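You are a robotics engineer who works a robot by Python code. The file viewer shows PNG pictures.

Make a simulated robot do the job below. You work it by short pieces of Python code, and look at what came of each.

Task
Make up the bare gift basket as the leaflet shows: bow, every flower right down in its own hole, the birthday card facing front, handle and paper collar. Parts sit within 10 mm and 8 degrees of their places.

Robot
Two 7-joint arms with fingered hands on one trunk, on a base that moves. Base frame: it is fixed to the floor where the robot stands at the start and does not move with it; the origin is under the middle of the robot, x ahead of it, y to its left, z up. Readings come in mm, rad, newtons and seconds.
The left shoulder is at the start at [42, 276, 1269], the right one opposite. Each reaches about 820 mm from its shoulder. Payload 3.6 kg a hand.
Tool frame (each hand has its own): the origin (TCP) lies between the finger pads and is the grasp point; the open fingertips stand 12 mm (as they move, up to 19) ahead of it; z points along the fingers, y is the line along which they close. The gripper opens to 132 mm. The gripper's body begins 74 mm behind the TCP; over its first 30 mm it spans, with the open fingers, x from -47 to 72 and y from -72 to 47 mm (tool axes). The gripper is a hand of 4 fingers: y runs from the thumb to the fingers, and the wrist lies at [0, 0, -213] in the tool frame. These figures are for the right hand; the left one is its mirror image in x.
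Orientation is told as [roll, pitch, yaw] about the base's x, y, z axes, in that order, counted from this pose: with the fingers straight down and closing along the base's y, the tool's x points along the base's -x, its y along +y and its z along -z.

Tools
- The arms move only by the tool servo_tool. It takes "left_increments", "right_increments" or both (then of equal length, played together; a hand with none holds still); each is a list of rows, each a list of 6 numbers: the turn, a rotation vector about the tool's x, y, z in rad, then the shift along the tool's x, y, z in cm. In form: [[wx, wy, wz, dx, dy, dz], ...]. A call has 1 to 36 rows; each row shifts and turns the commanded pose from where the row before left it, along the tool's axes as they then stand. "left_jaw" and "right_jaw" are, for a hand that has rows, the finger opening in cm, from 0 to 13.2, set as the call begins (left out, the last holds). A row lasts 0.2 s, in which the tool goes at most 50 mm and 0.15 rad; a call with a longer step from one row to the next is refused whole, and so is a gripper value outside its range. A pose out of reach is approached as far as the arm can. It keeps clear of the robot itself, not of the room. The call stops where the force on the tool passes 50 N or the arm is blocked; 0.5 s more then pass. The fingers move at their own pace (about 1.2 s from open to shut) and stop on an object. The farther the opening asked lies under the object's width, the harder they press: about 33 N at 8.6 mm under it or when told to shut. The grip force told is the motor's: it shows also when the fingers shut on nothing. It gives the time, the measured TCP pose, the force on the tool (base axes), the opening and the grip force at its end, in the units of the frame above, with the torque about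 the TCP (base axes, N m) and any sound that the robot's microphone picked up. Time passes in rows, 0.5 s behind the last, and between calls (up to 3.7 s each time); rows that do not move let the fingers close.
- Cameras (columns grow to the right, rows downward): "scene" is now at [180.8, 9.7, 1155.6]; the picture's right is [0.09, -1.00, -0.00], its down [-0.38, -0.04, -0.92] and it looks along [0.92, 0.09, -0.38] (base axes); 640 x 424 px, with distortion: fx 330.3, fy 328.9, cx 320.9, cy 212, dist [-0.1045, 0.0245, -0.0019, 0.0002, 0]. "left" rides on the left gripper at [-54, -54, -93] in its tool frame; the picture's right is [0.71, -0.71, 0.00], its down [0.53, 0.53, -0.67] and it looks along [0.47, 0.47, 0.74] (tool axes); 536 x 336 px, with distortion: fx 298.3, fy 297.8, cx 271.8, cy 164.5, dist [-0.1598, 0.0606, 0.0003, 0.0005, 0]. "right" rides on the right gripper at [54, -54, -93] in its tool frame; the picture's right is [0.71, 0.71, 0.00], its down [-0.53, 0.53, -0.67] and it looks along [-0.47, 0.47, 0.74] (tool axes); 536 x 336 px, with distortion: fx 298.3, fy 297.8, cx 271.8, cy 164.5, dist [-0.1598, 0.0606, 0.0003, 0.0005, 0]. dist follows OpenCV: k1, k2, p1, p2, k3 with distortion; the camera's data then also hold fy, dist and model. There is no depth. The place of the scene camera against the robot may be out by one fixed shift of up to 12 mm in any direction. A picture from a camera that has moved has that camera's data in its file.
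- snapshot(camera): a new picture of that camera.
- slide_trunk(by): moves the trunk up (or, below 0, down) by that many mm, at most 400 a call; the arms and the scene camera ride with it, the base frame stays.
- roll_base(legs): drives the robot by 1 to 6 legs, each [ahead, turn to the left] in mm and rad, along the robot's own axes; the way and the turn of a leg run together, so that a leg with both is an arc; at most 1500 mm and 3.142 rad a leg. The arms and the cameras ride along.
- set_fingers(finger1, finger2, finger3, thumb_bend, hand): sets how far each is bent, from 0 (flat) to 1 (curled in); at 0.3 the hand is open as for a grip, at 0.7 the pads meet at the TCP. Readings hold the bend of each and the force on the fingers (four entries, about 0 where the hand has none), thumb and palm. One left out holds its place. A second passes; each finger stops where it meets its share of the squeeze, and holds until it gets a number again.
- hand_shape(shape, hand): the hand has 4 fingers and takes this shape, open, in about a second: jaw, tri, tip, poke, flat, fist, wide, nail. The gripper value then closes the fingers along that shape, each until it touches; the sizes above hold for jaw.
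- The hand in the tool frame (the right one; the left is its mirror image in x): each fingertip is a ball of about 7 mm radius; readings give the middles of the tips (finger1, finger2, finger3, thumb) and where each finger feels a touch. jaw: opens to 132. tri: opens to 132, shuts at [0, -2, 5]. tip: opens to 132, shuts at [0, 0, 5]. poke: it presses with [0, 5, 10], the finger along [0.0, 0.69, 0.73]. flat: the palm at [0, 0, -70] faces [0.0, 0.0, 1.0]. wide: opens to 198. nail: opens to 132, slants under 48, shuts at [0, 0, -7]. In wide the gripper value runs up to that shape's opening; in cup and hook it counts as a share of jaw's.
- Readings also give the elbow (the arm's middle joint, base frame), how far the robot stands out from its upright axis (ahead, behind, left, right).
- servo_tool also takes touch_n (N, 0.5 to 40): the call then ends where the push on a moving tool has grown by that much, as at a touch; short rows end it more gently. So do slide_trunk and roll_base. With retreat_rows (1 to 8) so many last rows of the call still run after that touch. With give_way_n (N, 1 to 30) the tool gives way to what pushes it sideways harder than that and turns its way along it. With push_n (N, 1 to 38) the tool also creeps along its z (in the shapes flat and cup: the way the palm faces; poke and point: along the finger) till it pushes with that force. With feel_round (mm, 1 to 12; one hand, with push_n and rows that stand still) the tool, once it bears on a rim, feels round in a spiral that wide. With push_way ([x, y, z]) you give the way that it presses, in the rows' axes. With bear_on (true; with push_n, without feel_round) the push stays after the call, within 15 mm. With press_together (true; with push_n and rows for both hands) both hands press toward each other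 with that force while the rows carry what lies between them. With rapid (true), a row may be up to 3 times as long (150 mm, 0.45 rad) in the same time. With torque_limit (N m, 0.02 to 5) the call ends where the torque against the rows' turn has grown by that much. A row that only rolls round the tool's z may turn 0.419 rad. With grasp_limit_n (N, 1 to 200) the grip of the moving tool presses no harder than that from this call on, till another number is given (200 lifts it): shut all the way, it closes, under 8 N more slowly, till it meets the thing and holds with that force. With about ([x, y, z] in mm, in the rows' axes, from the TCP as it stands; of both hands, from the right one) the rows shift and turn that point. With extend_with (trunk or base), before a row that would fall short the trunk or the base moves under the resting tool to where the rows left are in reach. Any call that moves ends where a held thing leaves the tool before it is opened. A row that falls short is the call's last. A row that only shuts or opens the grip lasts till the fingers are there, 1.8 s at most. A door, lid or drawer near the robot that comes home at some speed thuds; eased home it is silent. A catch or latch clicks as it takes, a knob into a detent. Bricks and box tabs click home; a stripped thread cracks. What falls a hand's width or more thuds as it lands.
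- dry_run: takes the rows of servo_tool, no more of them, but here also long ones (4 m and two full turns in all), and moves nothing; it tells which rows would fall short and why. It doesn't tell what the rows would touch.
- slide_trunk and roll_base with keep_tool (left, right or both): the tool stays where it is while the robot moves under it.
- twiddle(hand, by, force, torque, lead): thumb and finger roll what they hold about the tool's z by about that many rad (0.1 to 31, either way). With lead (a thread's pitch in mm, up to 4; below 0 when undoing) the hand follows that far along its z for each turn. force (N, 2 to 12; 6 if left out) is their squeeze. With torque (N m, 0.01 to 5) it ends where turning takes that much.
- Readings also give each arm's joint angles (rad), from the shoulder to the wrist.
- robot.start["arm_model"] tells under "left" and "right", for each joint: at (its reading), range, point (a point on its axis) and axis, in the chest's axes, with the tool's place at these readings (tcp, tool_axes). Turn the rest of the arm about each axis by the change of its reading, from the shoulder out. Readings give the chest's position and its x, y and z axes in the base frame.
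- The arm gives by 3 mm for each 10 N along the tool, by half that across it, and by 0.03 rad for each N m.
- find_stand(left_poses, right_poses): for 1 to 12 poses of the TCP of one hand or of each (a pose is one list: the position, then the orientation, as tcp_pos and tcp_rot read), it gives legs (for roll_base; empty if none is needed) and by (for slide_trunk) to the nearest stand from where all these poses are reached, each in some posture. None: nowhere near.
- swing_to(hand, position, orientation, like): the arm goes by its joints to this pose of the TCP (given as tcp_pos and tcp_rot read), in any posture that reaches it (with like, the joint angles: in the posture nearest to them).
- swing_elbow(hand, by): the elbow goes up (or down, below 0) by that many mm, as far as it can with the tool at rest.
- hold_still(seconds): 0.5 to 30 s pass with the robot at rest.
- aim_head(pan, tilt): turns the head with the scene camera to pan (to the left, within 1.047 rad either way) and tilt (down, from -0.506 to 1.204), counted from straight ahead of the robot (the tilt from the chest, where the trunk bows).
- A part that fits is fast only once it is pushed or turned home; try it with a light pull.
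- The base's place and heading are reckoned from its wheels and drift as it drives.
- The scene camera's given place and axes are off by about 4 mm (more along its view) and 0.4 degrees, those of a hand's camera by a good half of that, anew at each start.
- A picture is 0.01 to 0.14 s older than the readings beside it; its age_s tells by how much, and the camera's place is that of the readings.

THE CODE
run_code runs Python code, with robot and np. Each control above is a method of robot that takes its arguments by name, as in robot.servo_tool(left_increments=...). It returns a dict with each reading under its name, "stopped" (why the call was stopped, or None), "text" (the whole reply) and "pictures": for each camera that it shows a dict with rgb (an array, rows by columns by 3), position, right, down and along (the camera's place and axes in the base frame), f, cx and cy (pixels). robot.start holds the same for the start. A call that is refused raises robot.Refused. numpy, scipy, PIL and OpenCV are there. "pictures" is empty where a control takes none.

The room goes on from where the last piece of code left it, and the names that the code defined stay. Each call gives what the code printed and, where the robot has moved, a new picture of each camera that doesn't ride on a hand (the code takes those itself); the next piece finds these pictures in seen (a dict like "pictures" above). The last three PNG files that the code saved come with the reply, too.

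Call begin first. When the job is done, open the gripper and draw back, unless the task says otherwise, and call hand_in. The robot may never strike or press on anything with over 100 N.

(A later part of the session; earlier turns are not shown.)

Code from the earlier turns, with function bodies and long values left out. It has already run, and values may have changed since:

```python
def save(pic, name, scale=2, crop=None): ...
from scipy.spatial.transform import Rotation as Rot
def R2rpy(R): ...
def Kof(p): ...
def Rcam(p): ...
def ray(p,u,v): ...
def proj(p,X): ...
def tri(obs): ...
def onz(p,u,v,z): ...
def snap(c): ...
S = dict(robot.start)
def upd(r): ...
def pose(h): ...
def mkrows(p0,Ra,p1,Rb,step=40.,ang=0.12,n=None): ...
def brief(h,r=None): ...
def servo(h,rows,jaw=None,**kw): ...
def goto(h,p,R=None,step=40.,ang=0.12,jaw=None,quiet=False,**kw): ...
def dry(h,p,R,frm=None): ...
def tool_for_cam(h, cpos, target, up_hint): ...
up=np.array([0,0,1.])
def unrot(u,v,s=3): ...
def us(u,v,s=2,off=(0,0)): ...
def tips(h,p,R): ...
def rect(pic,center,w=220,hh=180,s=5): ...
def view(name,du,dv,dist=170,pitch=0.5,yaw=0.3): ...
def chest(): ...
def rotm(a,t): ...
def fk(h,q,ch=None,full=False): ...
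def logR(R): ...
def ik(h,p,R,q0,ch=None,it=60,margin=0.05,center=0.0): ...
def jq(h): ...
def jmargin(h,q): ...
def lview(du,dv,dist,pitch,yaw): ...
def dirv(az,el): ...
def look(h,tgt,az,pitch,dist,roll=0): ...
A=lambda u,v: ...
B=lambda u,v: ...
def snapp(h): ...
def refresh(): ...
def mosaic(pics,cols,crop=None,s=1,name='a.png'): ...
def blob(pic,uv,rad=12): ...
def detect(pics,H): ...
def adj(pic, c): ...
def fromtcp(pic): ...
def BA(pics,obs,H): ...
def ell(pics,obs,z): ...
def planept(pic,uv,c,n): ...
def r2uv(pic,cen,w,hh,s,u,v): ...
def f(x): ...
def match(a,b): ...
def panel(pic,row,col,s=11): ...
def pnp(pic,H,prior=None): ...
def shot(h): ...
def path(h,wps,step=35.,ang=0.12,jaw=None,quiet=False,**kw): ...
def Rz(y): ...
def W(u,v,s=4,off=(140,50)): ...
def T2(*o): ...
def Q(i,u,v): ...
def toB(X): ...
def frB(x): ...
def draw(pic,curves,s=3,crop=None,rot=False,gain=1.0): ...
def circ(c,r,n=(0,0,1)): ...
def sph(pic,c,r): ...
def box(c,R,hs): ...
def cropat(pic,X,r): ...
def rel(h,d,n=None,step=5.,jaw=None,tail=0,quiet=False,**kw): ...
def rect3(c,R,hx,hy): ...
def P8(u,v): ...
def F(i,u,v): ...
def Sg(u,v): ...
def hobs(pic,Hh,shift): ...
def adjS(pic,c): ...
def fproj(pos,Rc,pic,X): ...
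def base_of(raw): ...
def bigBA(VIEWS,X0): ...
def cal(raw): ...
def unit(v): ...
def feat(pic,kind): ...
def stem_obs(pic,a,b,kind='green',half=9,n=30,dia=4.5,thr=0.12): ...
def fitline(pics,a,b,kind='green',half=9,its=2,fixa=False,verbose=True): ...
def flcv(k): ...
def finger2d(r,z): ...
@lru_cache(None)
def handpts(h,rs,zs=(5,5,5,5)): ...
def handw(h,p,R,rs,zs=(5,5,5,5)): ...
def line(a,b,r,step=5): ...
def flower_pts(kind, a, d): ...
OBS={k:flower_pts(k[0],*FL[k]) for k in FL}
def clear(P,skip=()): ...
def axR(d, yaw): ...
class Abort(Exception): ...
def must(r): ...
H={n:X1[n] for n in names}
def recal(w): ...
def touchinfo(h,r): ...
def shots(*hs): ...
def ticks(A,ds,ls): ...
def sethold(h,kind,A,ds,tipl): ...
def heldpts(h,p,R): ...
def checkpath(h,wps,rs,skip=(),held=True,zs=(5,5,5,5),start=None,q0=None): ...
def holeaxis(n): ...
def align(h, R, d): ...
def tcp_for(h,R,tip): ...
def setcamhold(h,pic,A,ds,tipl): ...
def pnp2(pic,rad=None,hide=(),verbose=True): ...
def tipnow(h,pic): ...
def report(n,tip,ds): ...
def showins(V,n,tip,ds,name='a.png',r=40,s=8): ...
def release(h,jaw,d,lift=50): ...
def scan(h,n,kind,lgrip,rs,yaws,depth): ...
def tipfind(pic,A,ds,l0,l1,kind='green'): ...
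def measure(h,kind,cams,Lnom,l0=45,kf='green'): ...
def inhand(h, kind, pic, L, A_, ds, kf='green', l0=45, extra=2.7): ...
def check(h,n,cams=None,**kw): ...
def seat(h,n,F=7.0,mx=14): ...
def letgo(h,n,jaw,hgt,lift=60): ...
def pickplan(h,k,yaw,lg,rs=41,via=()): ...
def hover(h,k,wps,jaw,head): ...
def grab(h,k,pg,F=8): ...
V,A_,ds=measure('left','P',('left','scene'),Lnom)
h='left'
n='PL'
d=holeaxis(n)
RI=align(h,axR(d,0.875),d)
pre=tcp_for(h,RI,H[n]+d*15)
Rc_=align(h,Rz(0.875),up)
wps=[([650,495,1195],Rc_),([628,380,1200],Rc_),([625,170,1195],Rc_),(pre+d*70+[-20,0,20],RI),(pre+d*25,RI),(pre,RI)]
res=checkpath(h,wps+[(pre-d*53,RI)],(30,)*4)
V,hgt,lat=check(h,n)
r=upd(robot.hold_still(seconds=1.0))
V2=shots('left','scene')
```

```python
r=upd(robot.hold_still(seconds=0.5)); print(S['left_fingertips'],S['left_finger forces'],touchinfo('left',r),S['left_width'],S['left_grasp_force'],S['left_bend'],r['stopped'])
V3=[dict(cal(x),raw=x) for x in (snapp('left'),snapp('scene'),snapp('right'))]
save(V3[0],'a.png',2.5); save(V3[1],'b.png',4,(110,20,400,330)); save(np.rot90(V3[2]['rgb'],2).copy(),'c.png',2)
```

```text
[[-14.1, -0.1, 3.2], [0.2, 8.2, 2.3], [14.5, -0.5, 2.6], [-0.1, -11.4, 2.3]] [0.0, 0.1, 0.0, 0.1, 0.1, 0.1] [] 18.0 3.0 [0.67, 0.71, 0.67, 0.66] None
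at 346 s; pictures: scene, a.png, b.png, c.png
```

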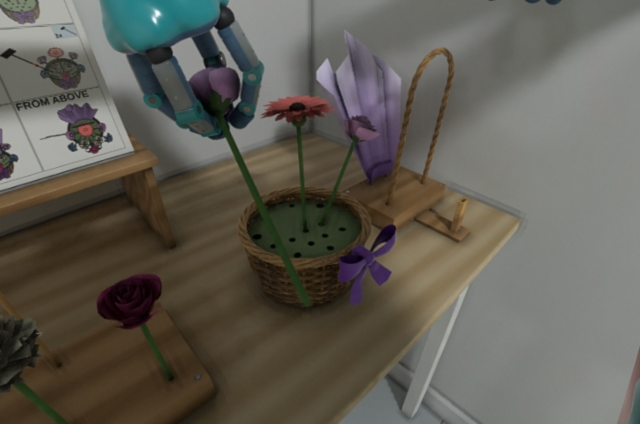

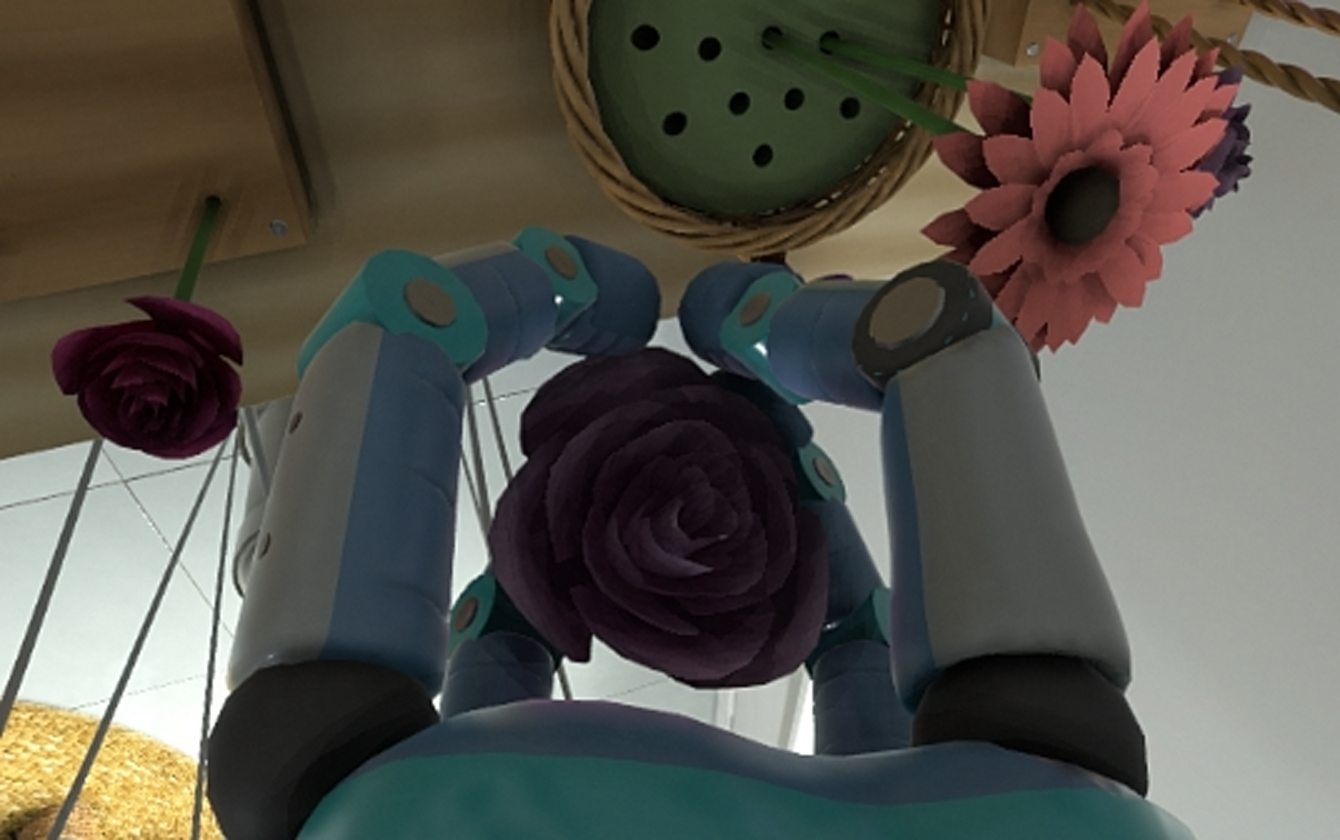

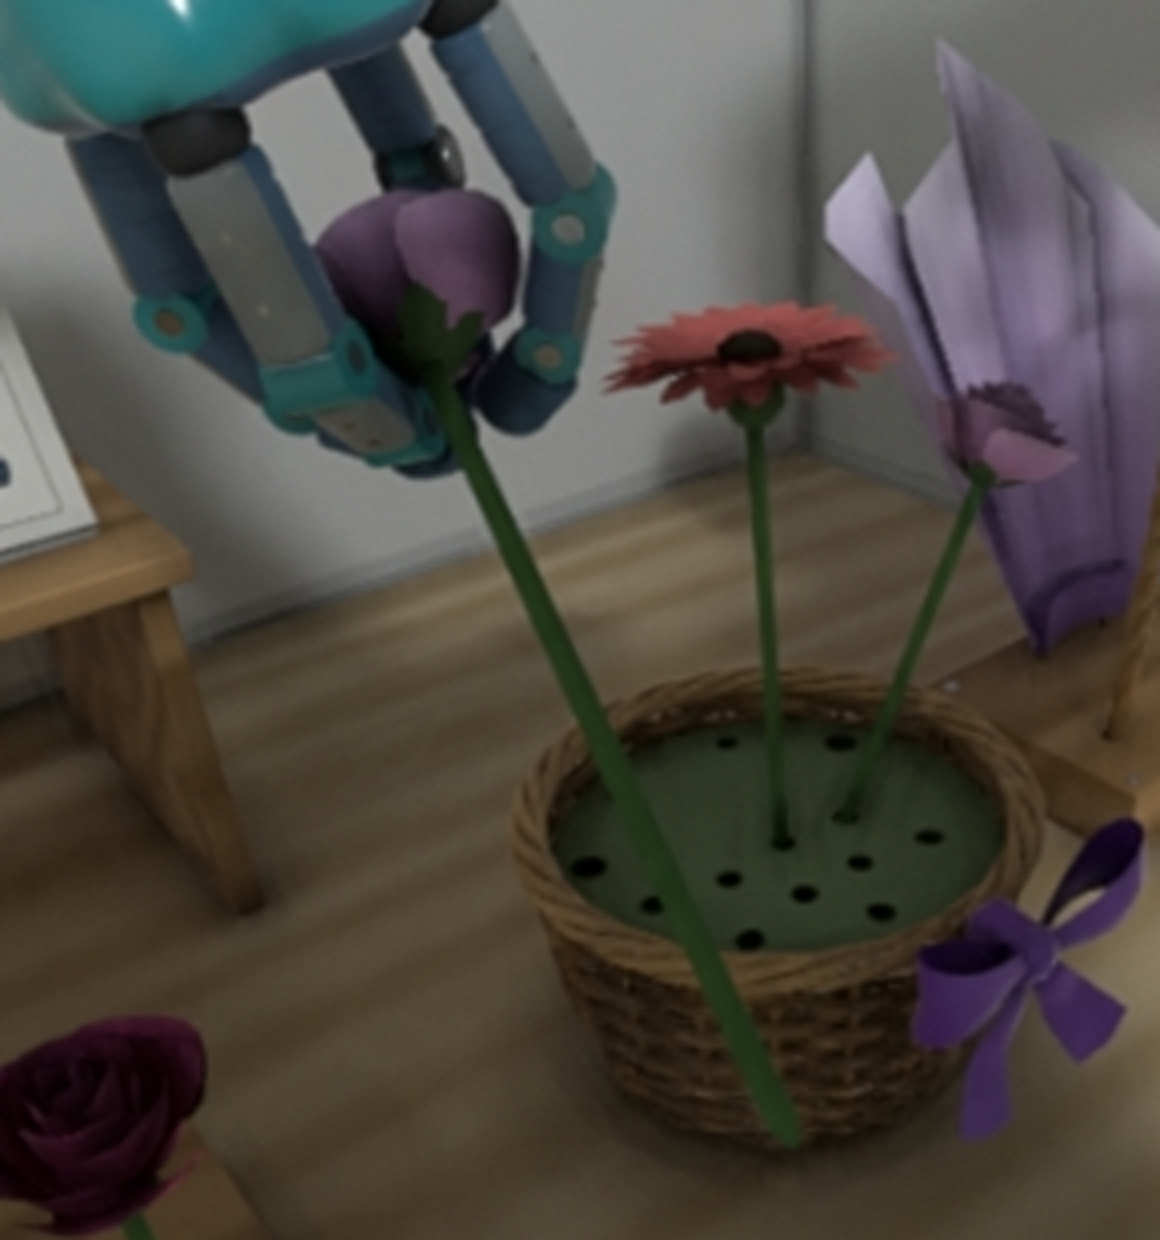

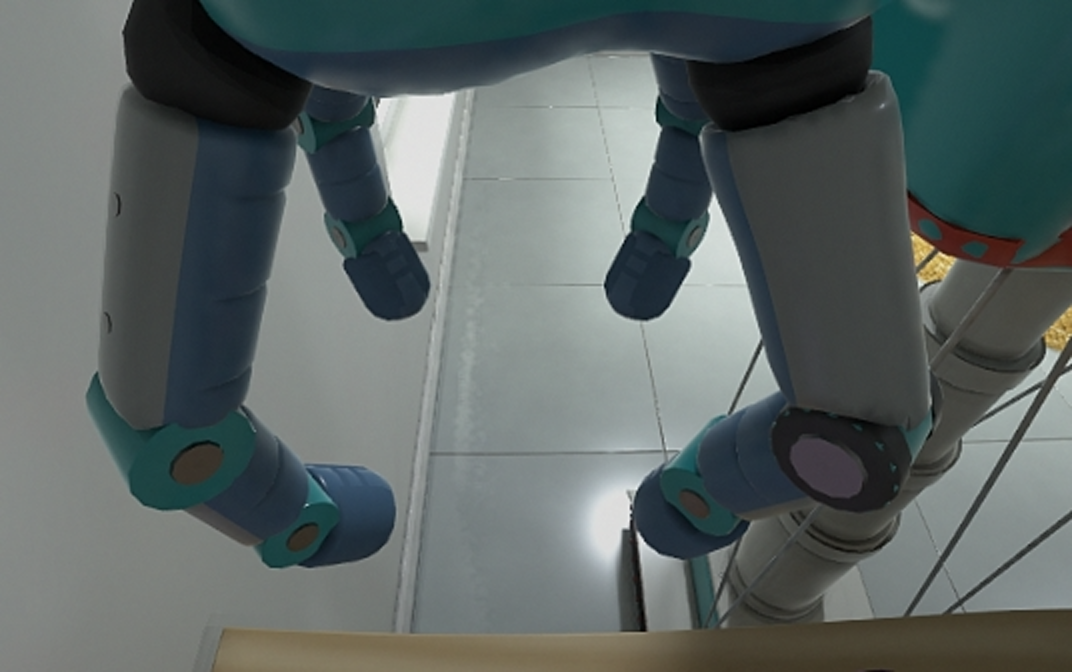

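```python
sv=V3[1]; Q4=lambda u,v: us(u,v,4,(110,20))
hc,e=tri([(V3[0],*us(668,520,2.5)),(sv,*Q4(412,275))]); print(hc,e)
p,R=pose('left'); print(R.T@(hc-p))
o,dr=ray(sv,*Q4(795,1145)); ts=np.linspace(120,330,400); P_=o+ts[:,None]*dr; dist=np.linalg.norm(P_-hc,axis=1); i=np.argmin(np.abs(dist[:np.argmin(dist)]-171)); tipw=P_[i]; sd_=unit(tipw-hc); print(tipw,sd_,R.T@sd_,dist.min())
for az,pitch,dist in [(1.6,0.5,300),(1.5,0.3,300),(1.3,0.4,300)]:
    p,R=look('right',hc+sd_*100,az,pitch,dist); print(p.round(),clear(handw('right',p,R,(73,)*4)),ik('right',p,R,[1.5,1.9,-1.4,2.3,-1.3,1.5,1.0]))
```

```text
[ 645.059   41.468 1080.628] [2.1, 2.1]
[  4.74    2.894 -27.991]
[500.172  54.54  976.48 ] [-0.81   0.073 -0.582] [0.35  0.81  0.471] 178.9127531757451
[ 570. -112. 1104.] (64.9, 'pG') (array([ 1.452,  1.82 , -1.441,  2.32 , -1.112,  1.12 ,  1.549]), np.float64(0.0005556493329868032), np.float64(2.3446994943627895e-06))
[ 553. -125. 1070.] (51.5, 'pG') (array([ 1.33 ,  1.96 , -1.576,  2.342, -0.987,  0.854,  1.309]), np.float64(0.007831294291674002), np.float64(2.3563214972681743e-05))
[ 520. -114. 1087.] (76.5, 'pG') (array([-0.05 ,  2.516, -0.337,  2.463, -0.289,  0.458,  0.97 ]), np.float64(6.74719691220018), np.float64(0.015926968349625984))
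at 346 s; pictures: none, as the robot has not moved
```

```python
p,R=look('right',hc+sd_*90,1.6,0.45,310)
must(path('right',[([560,-170,1140],Rz(1.3)),(p,R)],step=25))
r=upd(robot.hold_still(seconds=0.5)); print(S['left_fingertips'],S['left_finger forces'],touchinfo('left',r),S['left_width'],S['left_grasp_force'])
V=shots('right','scene','left')
save(np.rot90(V[0]['rgb'],2).copy(),'a.png',3); save(V[2],'b.png',2)
```

```text
right at [ 560.9 -207.9 1152.1] err [-17.3 -82.3  46.6] angerr 73.44 F [0.7, 0.0, -0.6] w 67.7 stop stopped in row 5 (left hand): the held thing left the tool; the commanded pose is now the measured one q [ 1.46  1.94 -1.26  2.27 -1.2   1.53  0.27]
Traceback (most recent call last):
  File "code84", line 3, in <module>
    must(path('right',[([560,-170,1140],Rz(1.3)),(p,R)],step=25))
    ~~~~^^^^^^^^^^^^^^^^^^^^^^^^^^^^^^^^^^^^^^^^^^^^^^^^^^^^^^^^^
  File "code56", line 4, in must
    if r['stopped'] or 'out of reach' in r['text']: raise Abort(str(r['stopped'])+' '+' '.join(l for l in r['text'].split('\n') if 'reach' in l))
                                                    ^^^^^^^^^^^^^^^^^^^^^^^^^^^^^^^^^^^^^^^^^^^^^^^^^^^^^^^^^^^^^^^^^^^^^^^^^^^^^^^^^^^^^^^^^^^^^
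Abort: stopped in row 5 (left hand): the held thing left the tool; the commanded pose is now the measured one
at 347 s; pictures: scene
```

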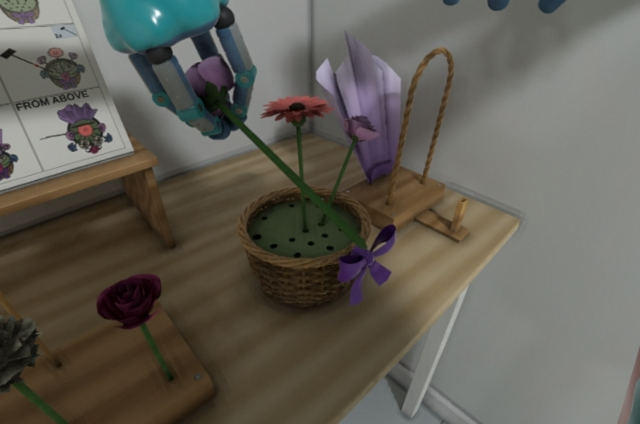

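```python
r=upd(robot.hold_still(seconds=1.0)); print(S['left_fingertips'],S['left_finger forces'],touchinfo('left',r),S['left_width'],S['left_grasp_force'])
must(path('right',[([560,-170,1140],Rz(1.3)),(p,R)],step=25))
r=upd(robot.hold_still(seconds=0.5)); print(S['left_fingertips'],S['left_finger forces'],touchinfo('left',r),S['left_width'],S['left_grasp_force'])
V=shots('right','scene','left')
save(np.rot90(V[0]['rgb'],2).copy(),'a.png',3); save(V[2],'b.png',2); save(V[1],'c.png',4,(110,20,400,330))
```

```text
[[-6.3, 0.0, 3.8], [0.4, 7.3, 4.2], [7.0, 0.3, 3.0], [-0.3, -7.6, 4.1]] [0.0, 0.4, 0.0, 0.1, 0.4, 0.0] ['left_touch: [-, [-0.8, 18.6, -18.3], -, [2.6, -11.8, -14.1]]'] 5.6 8.1
right at [ 577.2 -126.8 1105.8] err [-1.  -1.2  0.3] angerr 0.12 F [0.8, -0.4, -0.9] w 67.7 stop None q [ 1.3   1.86 -1.3   2.26 -1.03  1.12  1.42]
[[-6.3, 0.0, 3.8], [0.4, 7.3, 4.2], [7.0, 0.3, 3.0], [-0.3, -7.6, 4.1]] [0.0, 0.4, 0.0, 0.0, 0.4, 0.0] ['left_touch: [-, [-1.4, 19.7, -18.6], -, [3.2, -11.3, -13.1]]'] 5.6 8.0
at 352 s; pictures: scene, a.png, b.png, c.png
```

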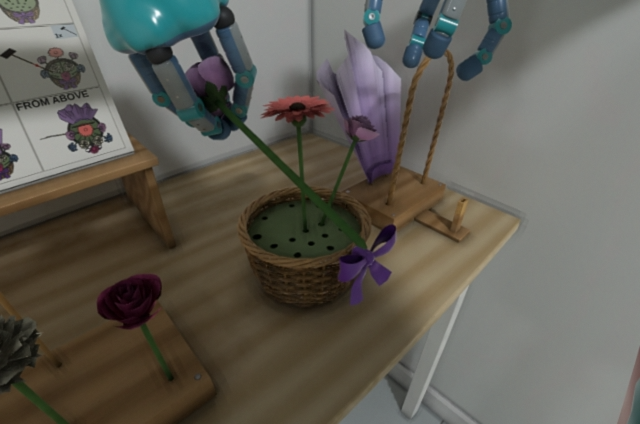

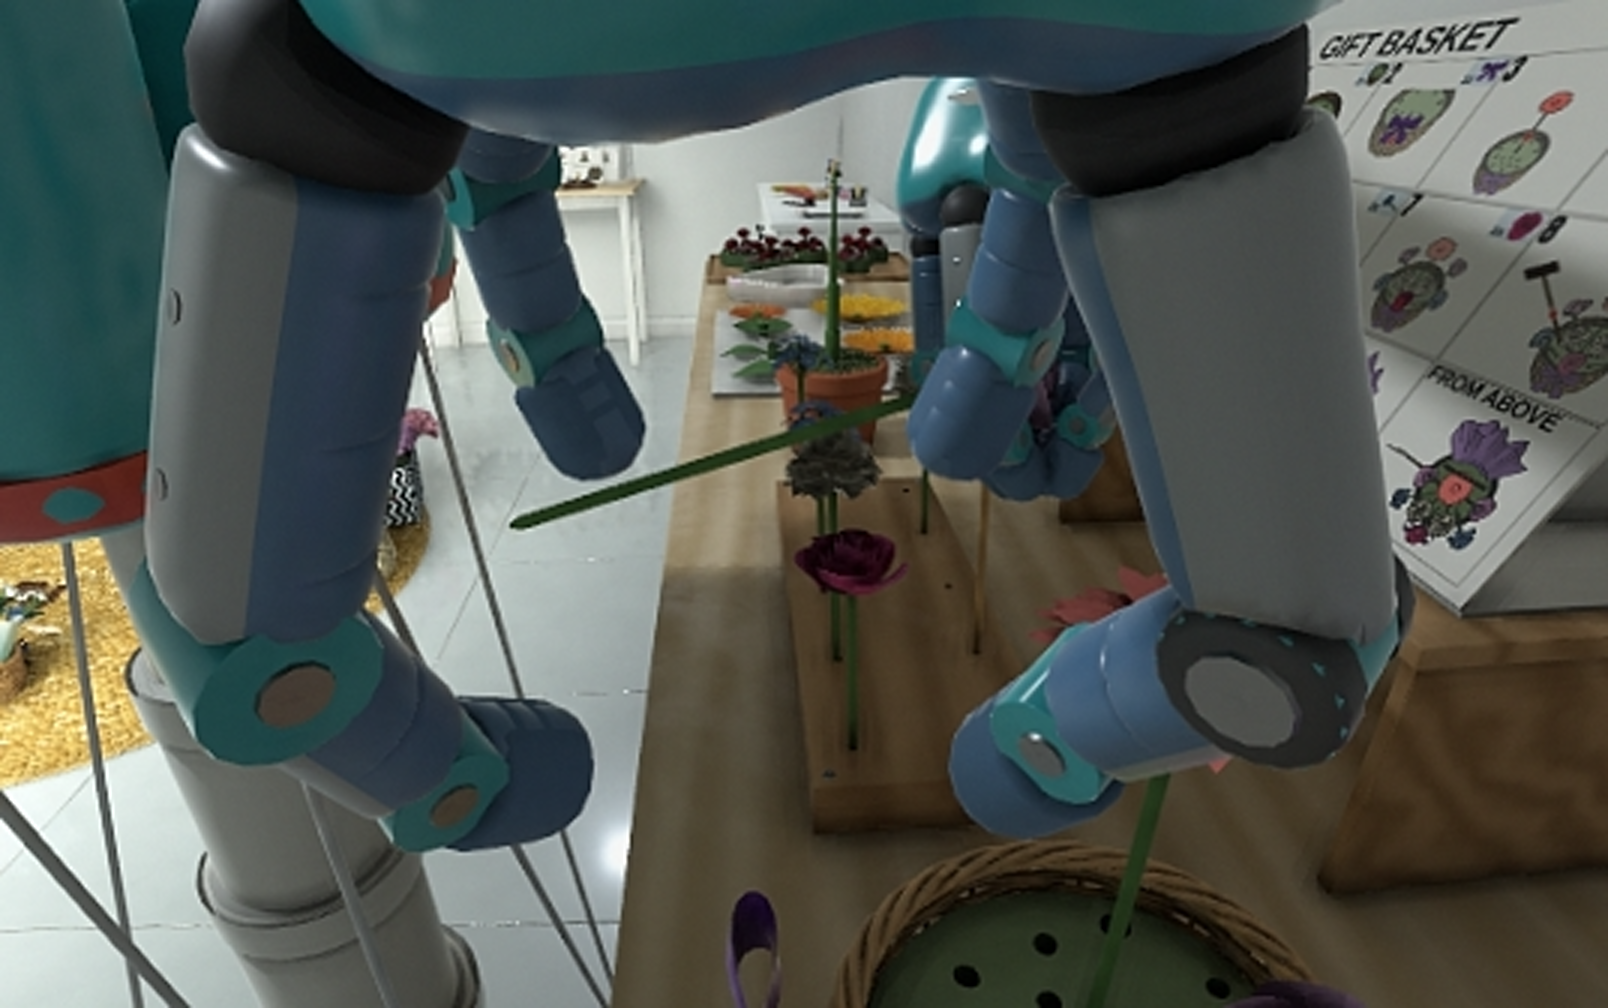

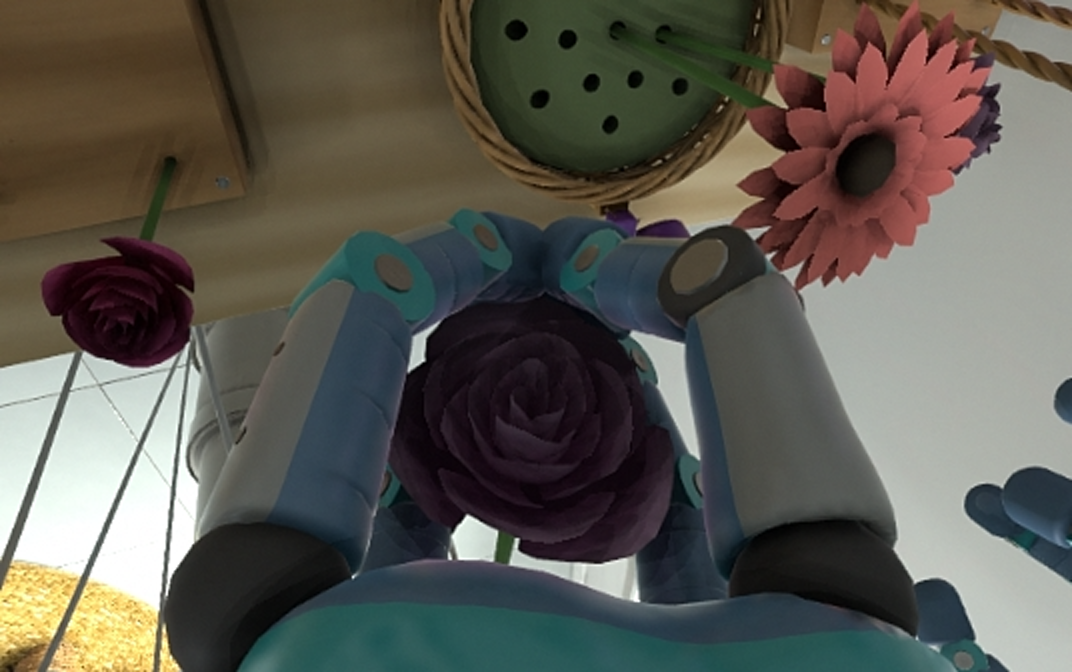

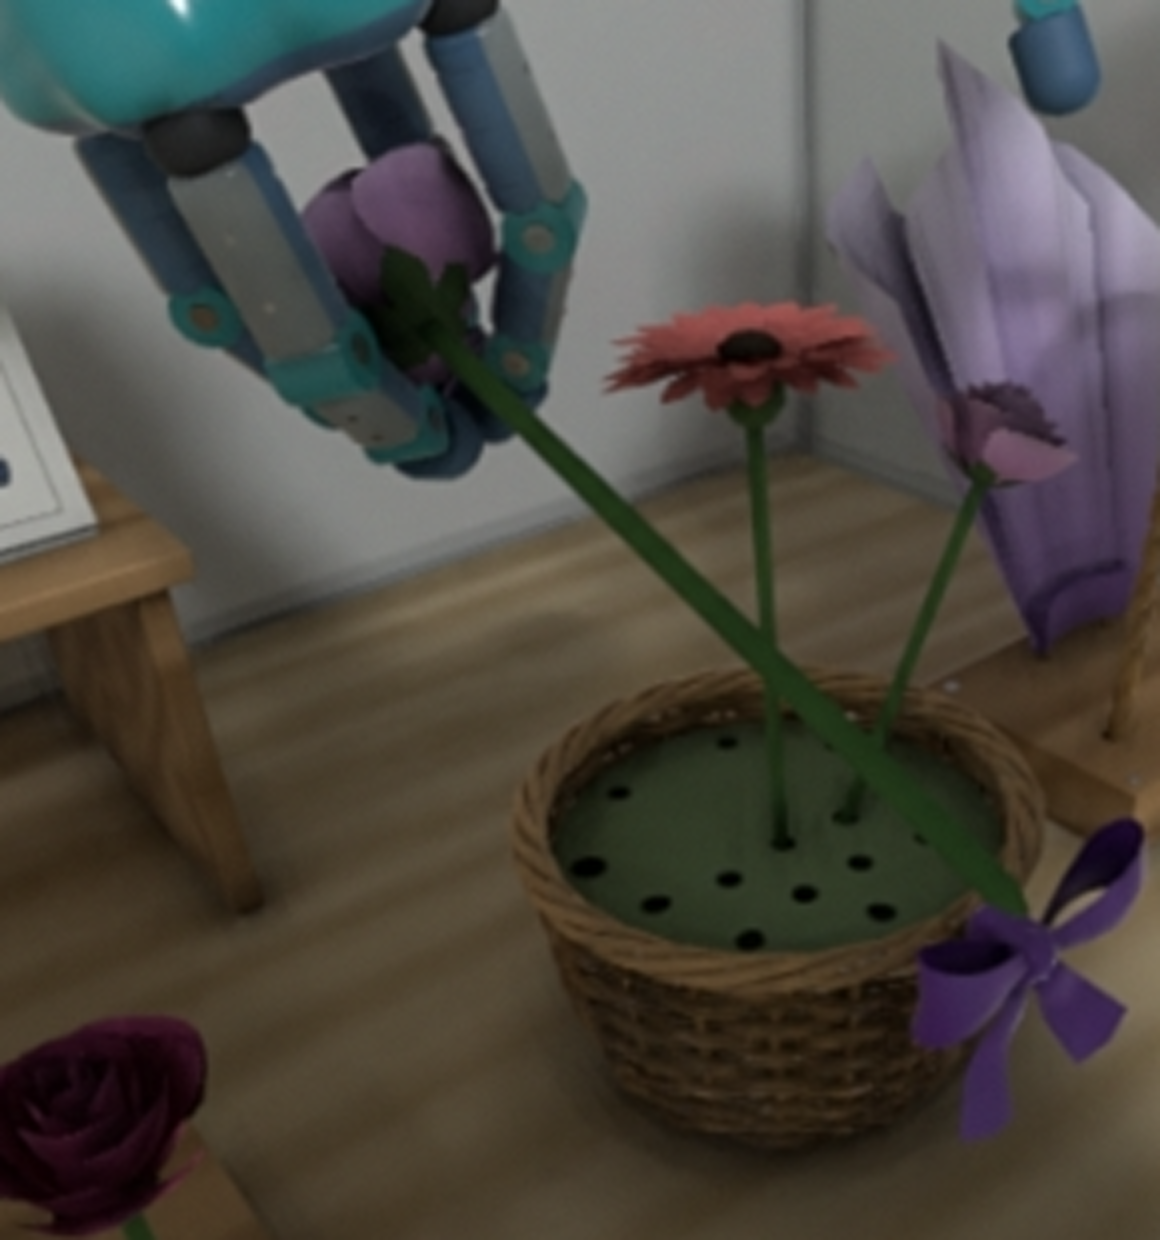

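```python
tipw,e=tri([(V[0],*unrot(510,526)),(V[1],*Q4(1027,912))]); print(tipw,e)
hc,e=tri([(V[2],*us(535,420,2)),(V[1],*Q4(402,272))]); print(hc,e,np.linalg.norm(hc-tipw))
sd_=unit(tipw-hc)
A_,B_=fitline(V[:2],tipw-sd_*125,tipw-sd_*10,half=9); sd_=unit(B_-A_); tipw=B_+sd_*10; hc=tipw-sd_*172; print(tipw,sd_,hc)
pL,RL=pose('left'); print(RL.T@(hc-pL),RL.T@sd_)
OBS['Lhand']=handw('left',pL,RL,(7,)*4)
def sideR(s,z,camdir,h='right'):
    z=unit(z-s*(s@z)); c=unit(camdir-z*(camdir@z)); w=np.cross(z,c)
    m=1 if h=='right' else -1
    ct=unit([m,-1,0]); wt=np.cross([0,0,1.],ct)
    return np.array([c,w,z]).T@np.array([ct,wt,[0,0,1.]])
gp=hc+sd_*108
dL=-RL[:,2]; zt=unit(np.cross(sd_,dL)); zt*=np.sign(zt[1]); print('z',zt)
side=unit(np.cross(zt,sd_)); side*=np.sign(side[2])
RS=sideR(sd_,zt,side)
pS=gp-zt*4
res=checkpath('right',[(pS-zt*110,RS),(pS-zt*40,RS),(pS,RS)],(30,)*4)
ang=np.arctan2(np.cross(sd_,-dL)@zt,sd_@-dL); print(ang)
RS2=Rot.from_rotvec(zt*ang).as_matrix()@RS
```

```text
[ 476.709   32.362 1029.813] [0.1, 0.1]
[ 645.778   42.476 1081.69 ] [1.3, 1.3] 177.13720997290758
  n [30, 29] rms 0.17
[ 476.707   32.867 1029.727] [-0.953 -0.074 -0.293] [ 640.666   45.603 1080.117]
[  4.444   8.829 -29.151] [0.61  0.756 0.237]
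z [ 0.026  0.945 -0.325]
   [ 535.  -70. 1085.] (59.4, 'pG') ikerr 0.0 jm 0.02 q [ 1.05  1.89 -1.68  2.24  0.05  0.8   2.98] wrist [ 529. -271. 1155.]
   [ 537.   -4. 1063.] (53.0, 'pG') ikerr 0.0 jm 0.03 q [ 1.04  1.7  -1.67  2.32  0.11  0.54  2.93] wrist [ 531. -205. 1132.]
   [ 538.   34. 1050.] (49.5, 'Lhand') ikerr 0.0 jm 0.08 q [ 1.02  1.57 -1.64  2.34  0.16  0.39  2.89] wrist [ 532. -167. 1119.]
-1.3319939095390911
at 352 s; pictures: none, as the robot has not moved
```

```python
RS=sideR(sd_,zt,sd_); pS=gp-zt*3.5
RS2=Rot.from_rotvec(zt*ang).as_matrix()@RS
wps=[(pS-zt*110,RS),(pS-zt*35,RS)]
res=checkpath('right',wps+[(pS,RS),(pS,RS2)],(30,)*4); assert min(r[0] for r in res)>10
must(path('right',wps[:1],step=20,jaw=4.6)); must(path('right',wps[1:],step=10))
V=shots('right','scene','left')
A_,B_=fitline(V[:2],tipw-sd_*125,tipw-sd_*10,half=12); p,R=pose('right'); s_=unit(B_-A_); g_=A_+s_*((p-A_)@s_); print(R.T@(g_-p),R.T@s_)
save(V[0],'a.png',2)
```

```text
[ 535.  -70. 1085.] (64.0, 'pG') ikerr 0.0 jm 0.27 q [ 0.98  1.89 -1.6   2.24  0.06  0.8   1.42] wrist [ 529. -271. 1154.]
   [ 537.    1. 1061.] (53.2, 'pG') ikerr 0.0 jm 0.18 q [ 0.98  1.69 -1.59  2.33  0.09  0.52  1.39] wrist [ 531. -200. 1130.]
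   [ 538.   34. 1050.] (49.4, 'Lhand') ikerr 0.0 jm 0.17 q [ 0.97  1.57 -1.57  2.35  0.11  0.39  1.37] wrist [ 532. -167. 1119.]
   [ 538.   34. 1050.] (30.0, 'Lhand') ikerr 0.0 jm 0.17 q [ 0.67  1.55 -1.21  2.34 -0.2   0.39  0.35] wrist [ 532. -167. 1119.]
right at [ 533.2  -70.4 1084.7] err [-1.5 -0.7 -0.6] angerr 0.17 F [-0.4, -0.3, 0.3] w 45.0 stop None q [ 0.94  1.89 -1.56  2.25  0.06  0.8   1.42]
right at [ 537.1    1.  1061.4] err [ 0.4 -0.2  0.4] angerr 0.1 F [0.2, -0.4, 0.4] w 45.0 stop None q [ 1.06  1.69 -1.67  2.34  0.12  0.52  1.37]
  n [27, 28] rms 0.24
[-0.714 -0.575 38.9  ] [ 0.707 -0.708  0.003]
at 358 s; pictures: scene, a.png
```

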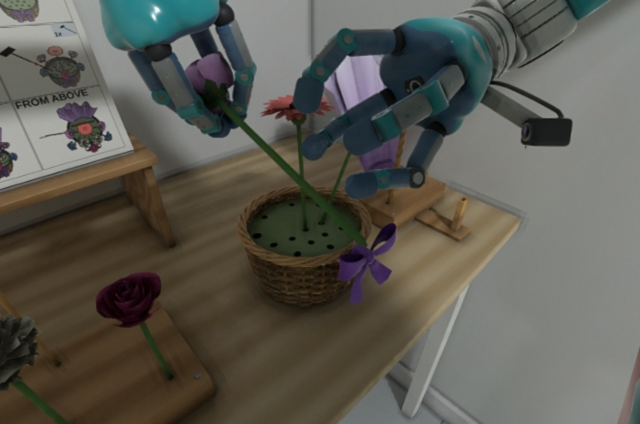

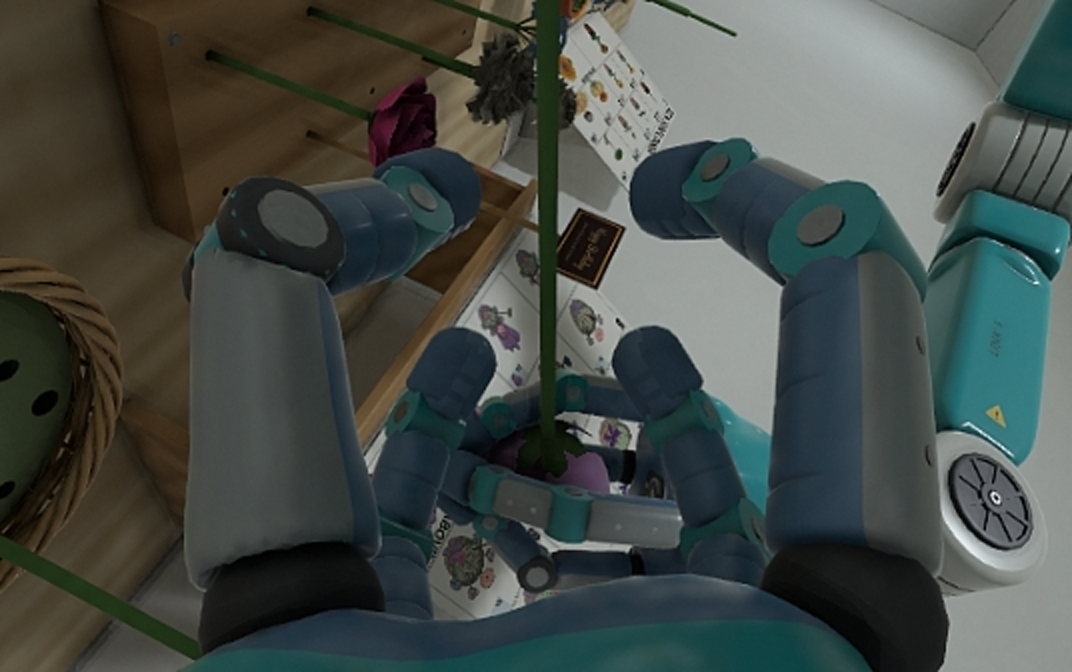

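```python
rel('right',R@[-0.7,-0.6,35.2],step=5,tail=1)
r=servo('right',[[0]*6]*12,0.0,grasp_limit_n=12); brief('right'); print(S['right_fingertips'],S['right_finger forces'],touchinfo('right',r)); print(S['left_finger forces'],touchinfo('left',r))
V=shots('right','scene','left'); save(V[0],'a.png',2); save(V[1],'b.png',4,(150,40,420,300))
```

```text
right moved [  3.1  33.6 -12.9] at [ 540.1   34.4 1048.6] F [0.3, -0.3, -0.1] ff [0.1, 0.0, 0.0, 0.1, 0.0, 0.0] w 45.0 g 0.0 stop None
right pos [ 540.1   34.3 1048.6] rot [ 1.202  0.444 -0.191] F [1.0, 0.3, 1.2] w 4.3 g 12.3 stopped: None
[[6.1, -0.1, 2.9], [-0.1, 4.5, 3.7], [-4.5, 0.1, 4.1], [0.5, -7.6, 4.3]] [0.1, 0.0, 0.0, 0.1, 0.1, 0.0] []
[0.0, 1.3, 0.0, 0.1, 0.5, 0.0] ['left_touch: [-, [-0.1, 20.1, -19.2], -, [4.0, -12.4, -14.1]]']
at 364 s; pictures: scene, a.png, b.png
```

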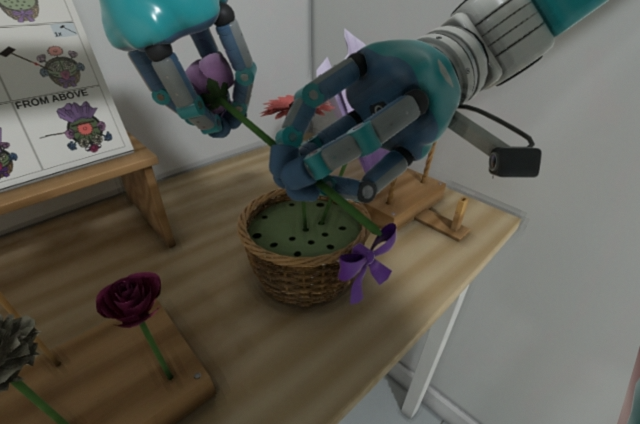

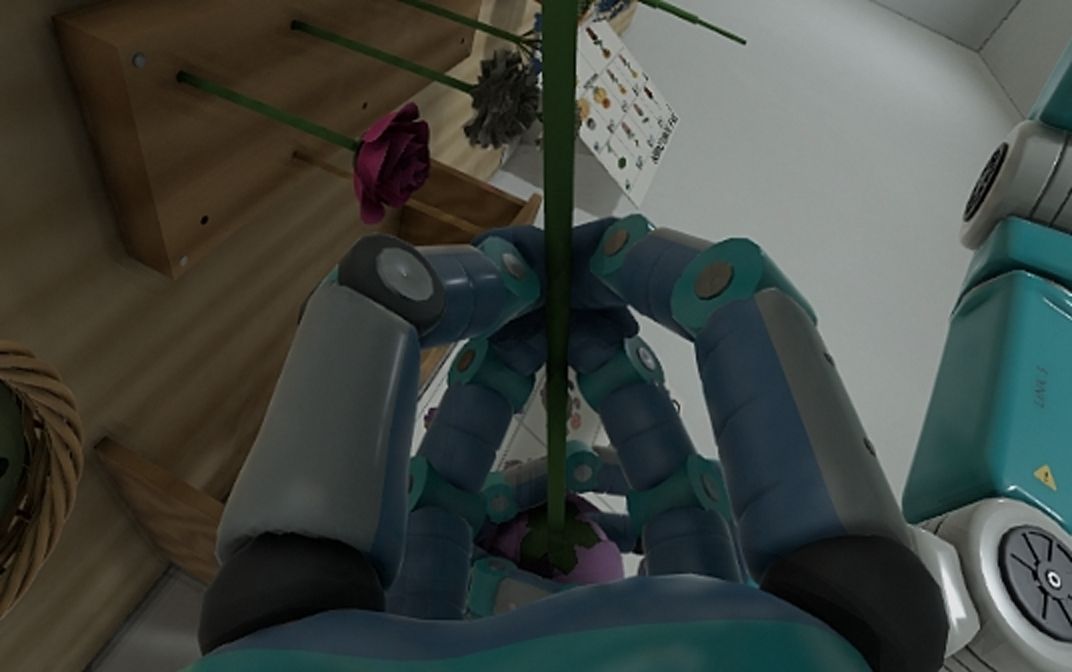

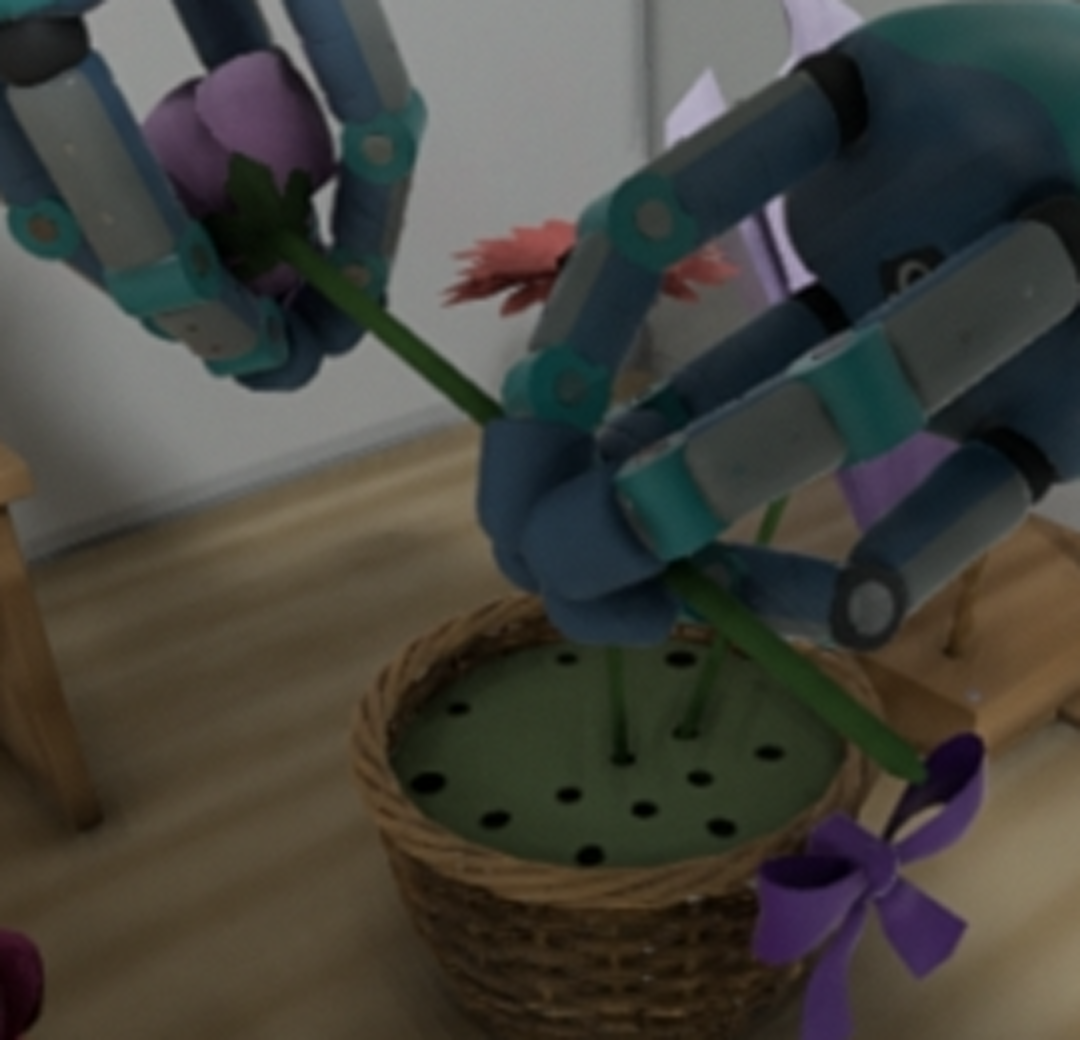

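```python
def servo2(rowsL,rowsR,**kw):
    r=upd(robot.servo_tool(left_increments=rowsL,right_increments=rowsR,**kw)); return r
def both(wL,wR,n,**kw):
    pl,Rl=pose('left'); pr,Rr=pose('right'); L_=[];R_=[]
    for (a,A),(b,B) in zip(wL,wR):
        L_+=mkrows(pl,Rl,np.array(a),A,n=n); R_+=mkrows(pr,Rr,np.array(b),B,n=n); pl,Rl,pr,Rr=np.array(a),A,np.array(b),B
    r=servo2(L_,R_,**kw); brief('left'); brief('right'); print(S['left_finger forces'],S['right_finger forces'],touchinfo('left',r)); return r
def stemstate(tip_guess,s_guess):
    V=shots('right','scene','left'); A_,B_=fitline(V[:2],tip_guess-s_guess*135,tip_guess-s_guess*8,half=14,its=3); s=unit(B_-A_)
    pL,RL=pose('left'); pR,RR=pose('right'); g=A_+s*((pR-A_)@s)
    print('stem dir in left',RL.T@s,'angle',np.degrees(np.arccos(RL[:,2]@s)).round(1),'head in left',(RL.T@(B_-s*166-pL)).round(1),'in right',(RR.T@(g-pR)).round(1))
    return V,B_+s*8,s,g
V,tipw,sd_,g_=stemstate(tipw+[0,-10,3],sd_)
def arc(theta,nseg=3):
    pL,RL=pose('left'); pR,RR=pose('right'); axis=unit(np.cross(sd_,RL[:,2])); hc_=tipw-sd_*174; wL=[];wR=[]
    for t in np.linspace(0,theta,nseg+1)[1:]:
        M=Rot.from_rotvec(axis*t).as_matrix(); wL.append((pL+(g_+M@(hc_-g_)-hc_),RL)); wR.append((g_+M@(pR-g_),M@RR))
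    return wL,wR,g_+M@(tipw-g_),M@sd_
wL,wR,tg,sg=arc(0.45); print(wL[-1][0])
r=both(wL,wR,5,touch_n=3.0)
V,tipw,sd_,g_=stemstate(tg,sg)
mosaic([V[0],V[2]],2,(100,0,440,336),2,'a.png'); save(V[1],'b.png',2)
```

```text
n [27, 21] rms 0.9
stem dir in left [0.65  0.719 0.246] angle 75.7 head in left [  3.7   7.  -30. ] in right [ 0.5  0.7 -3.6]
[ 627.374   46.811 1093.112]
left pos [ 628.9   46.7 1092.8] rot [-0.27   0.21   0.848] F [0.3, -0.3, -0.3] w 3.3 g 5.0 stopped: stopped in row 15 (right hand): the held thing left the tool; the commanded pose is now the measured one
right pos [ 538.5   35.8 1048.3] rot [ 1.259  0.034 -0.028] F [0.1, 0.5, 0.7] w 0.5 g 11.4 stopped: stopped in row 15 (right hand): the held thing left the tool; the commanded pose is now the measured one
[0.0, 1.0, 0.2, 0.0, 1.0, 0.0] [0.0, 0.0, 0.0, 0.1, 0.0, 0.0] ['left_touch: [-, [-0.9, 27.9, -43.5], -, [1.4, -16.8, -17.8]]']
  n [28, 20] rms 0.88
stem dir in left [0.509 0.581 0.635] angle 50.6 head in left [  5.1   7.9 -30.6] in right [ 0.4  0.6 -4.1]
at 369 s; pictures: scene, a.png, b.png
```

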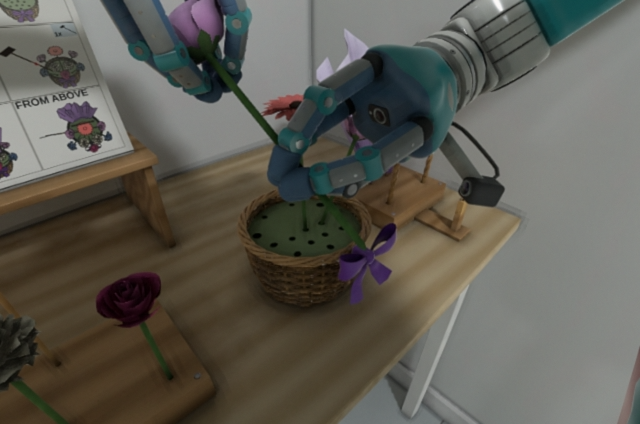

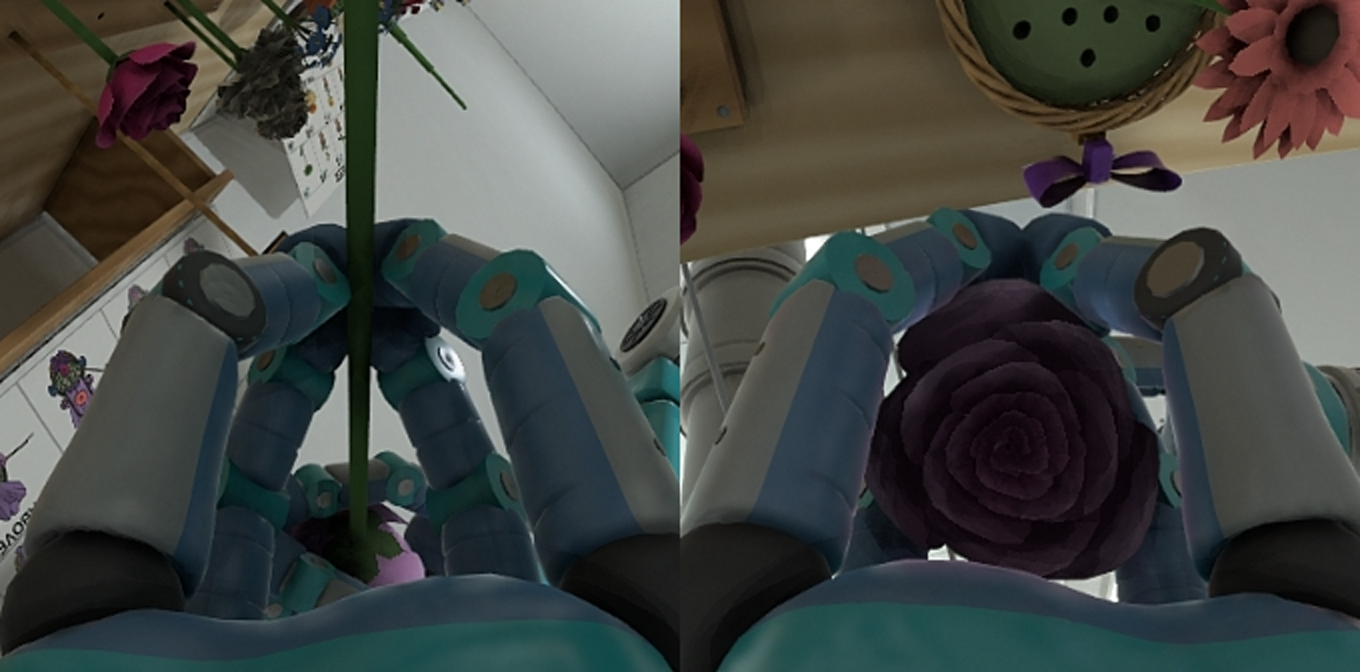

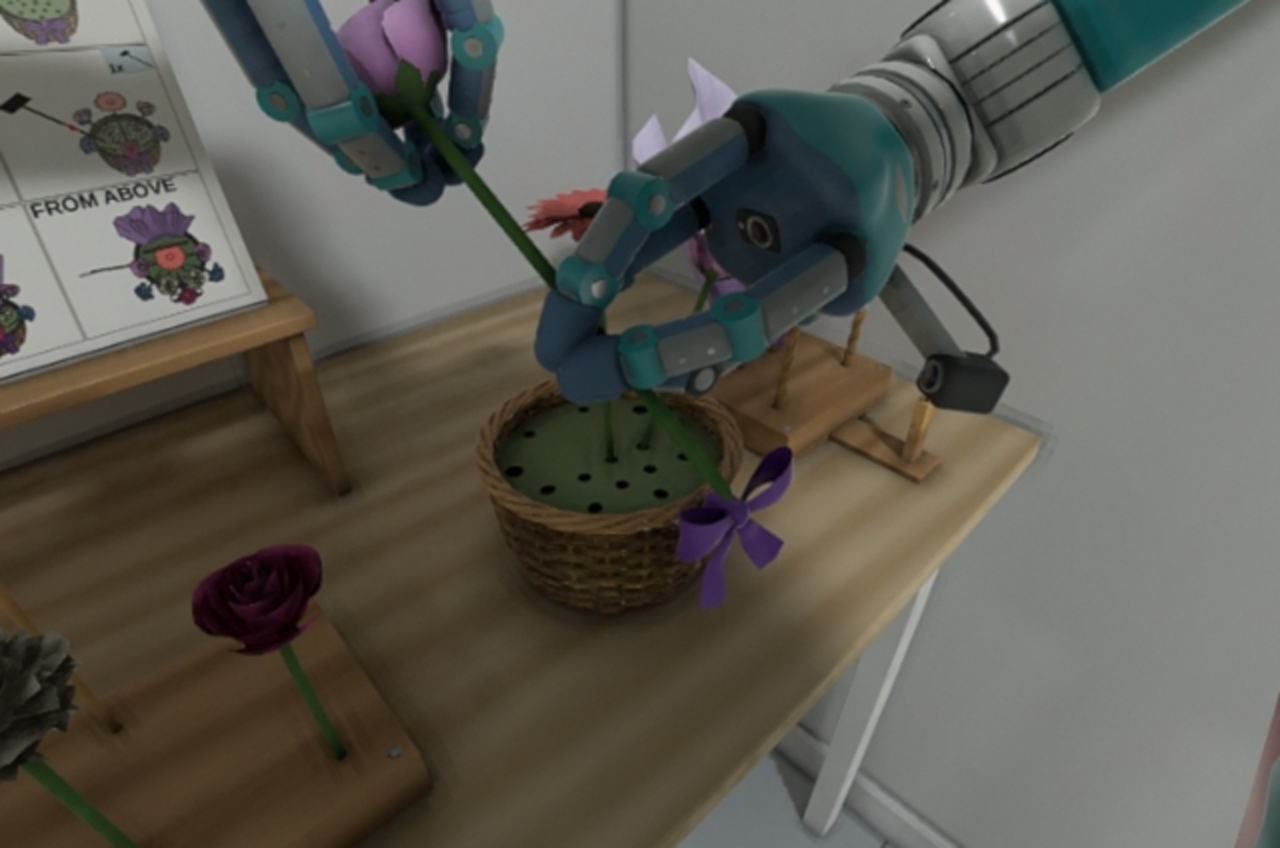

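```python
upd(robot.aim_head(pan=-0.85,tilt=0.35))
wL,wR,tg,sg=arc(0.42); print(wL[-1][0])
r=both(wL,wR,5,touch_n=3.0)
V,tipw,sd_,g_=stemstate(tg,sg); print(S['left_fingertips'])
mosaic([V[0],V[2]],2,(100,0,440,336),2,'a.png'); save(V[1],'b.png',2)
```

```text
[ 591.454   54.736 1117.385]
left pos [ 591.7   53.6 1116.4] rot [-0.269  0.212  0.85 ] F [0.2, -0.4, 0.7] w 3.1 g 3.4 stopped: None
right pos [ 538.2   35.9 1048. ] rot [ 1.256 -0.361  0.109] F [0.6, -0.5, 0.4] w 0.5 g 11.9 stopped: None
[0.0, 0.4, 0.2, 0.0, 0.2, 0.0] [0.0, 0.0, 0.1, 0.0, 0.0, 0.0] ['left_touch: [-, [-0.2, 28.1, -40.1], -, -]']
  n [29, 23] rms 0.93
stem dir in left [0.315 0.359 0.879] angle 28.5 head in left [  4.7   6.6 -31.2] in right [ 1.8  2.2 -5.8]
[[-7.0, -0.2, 5.9], [-0.2, 7.1, 5.0], [7.1, 0.7, 4.1], [0.2, -8.0, 5.1]]
at 374 s; pictures: scene, a.png, b.png
```

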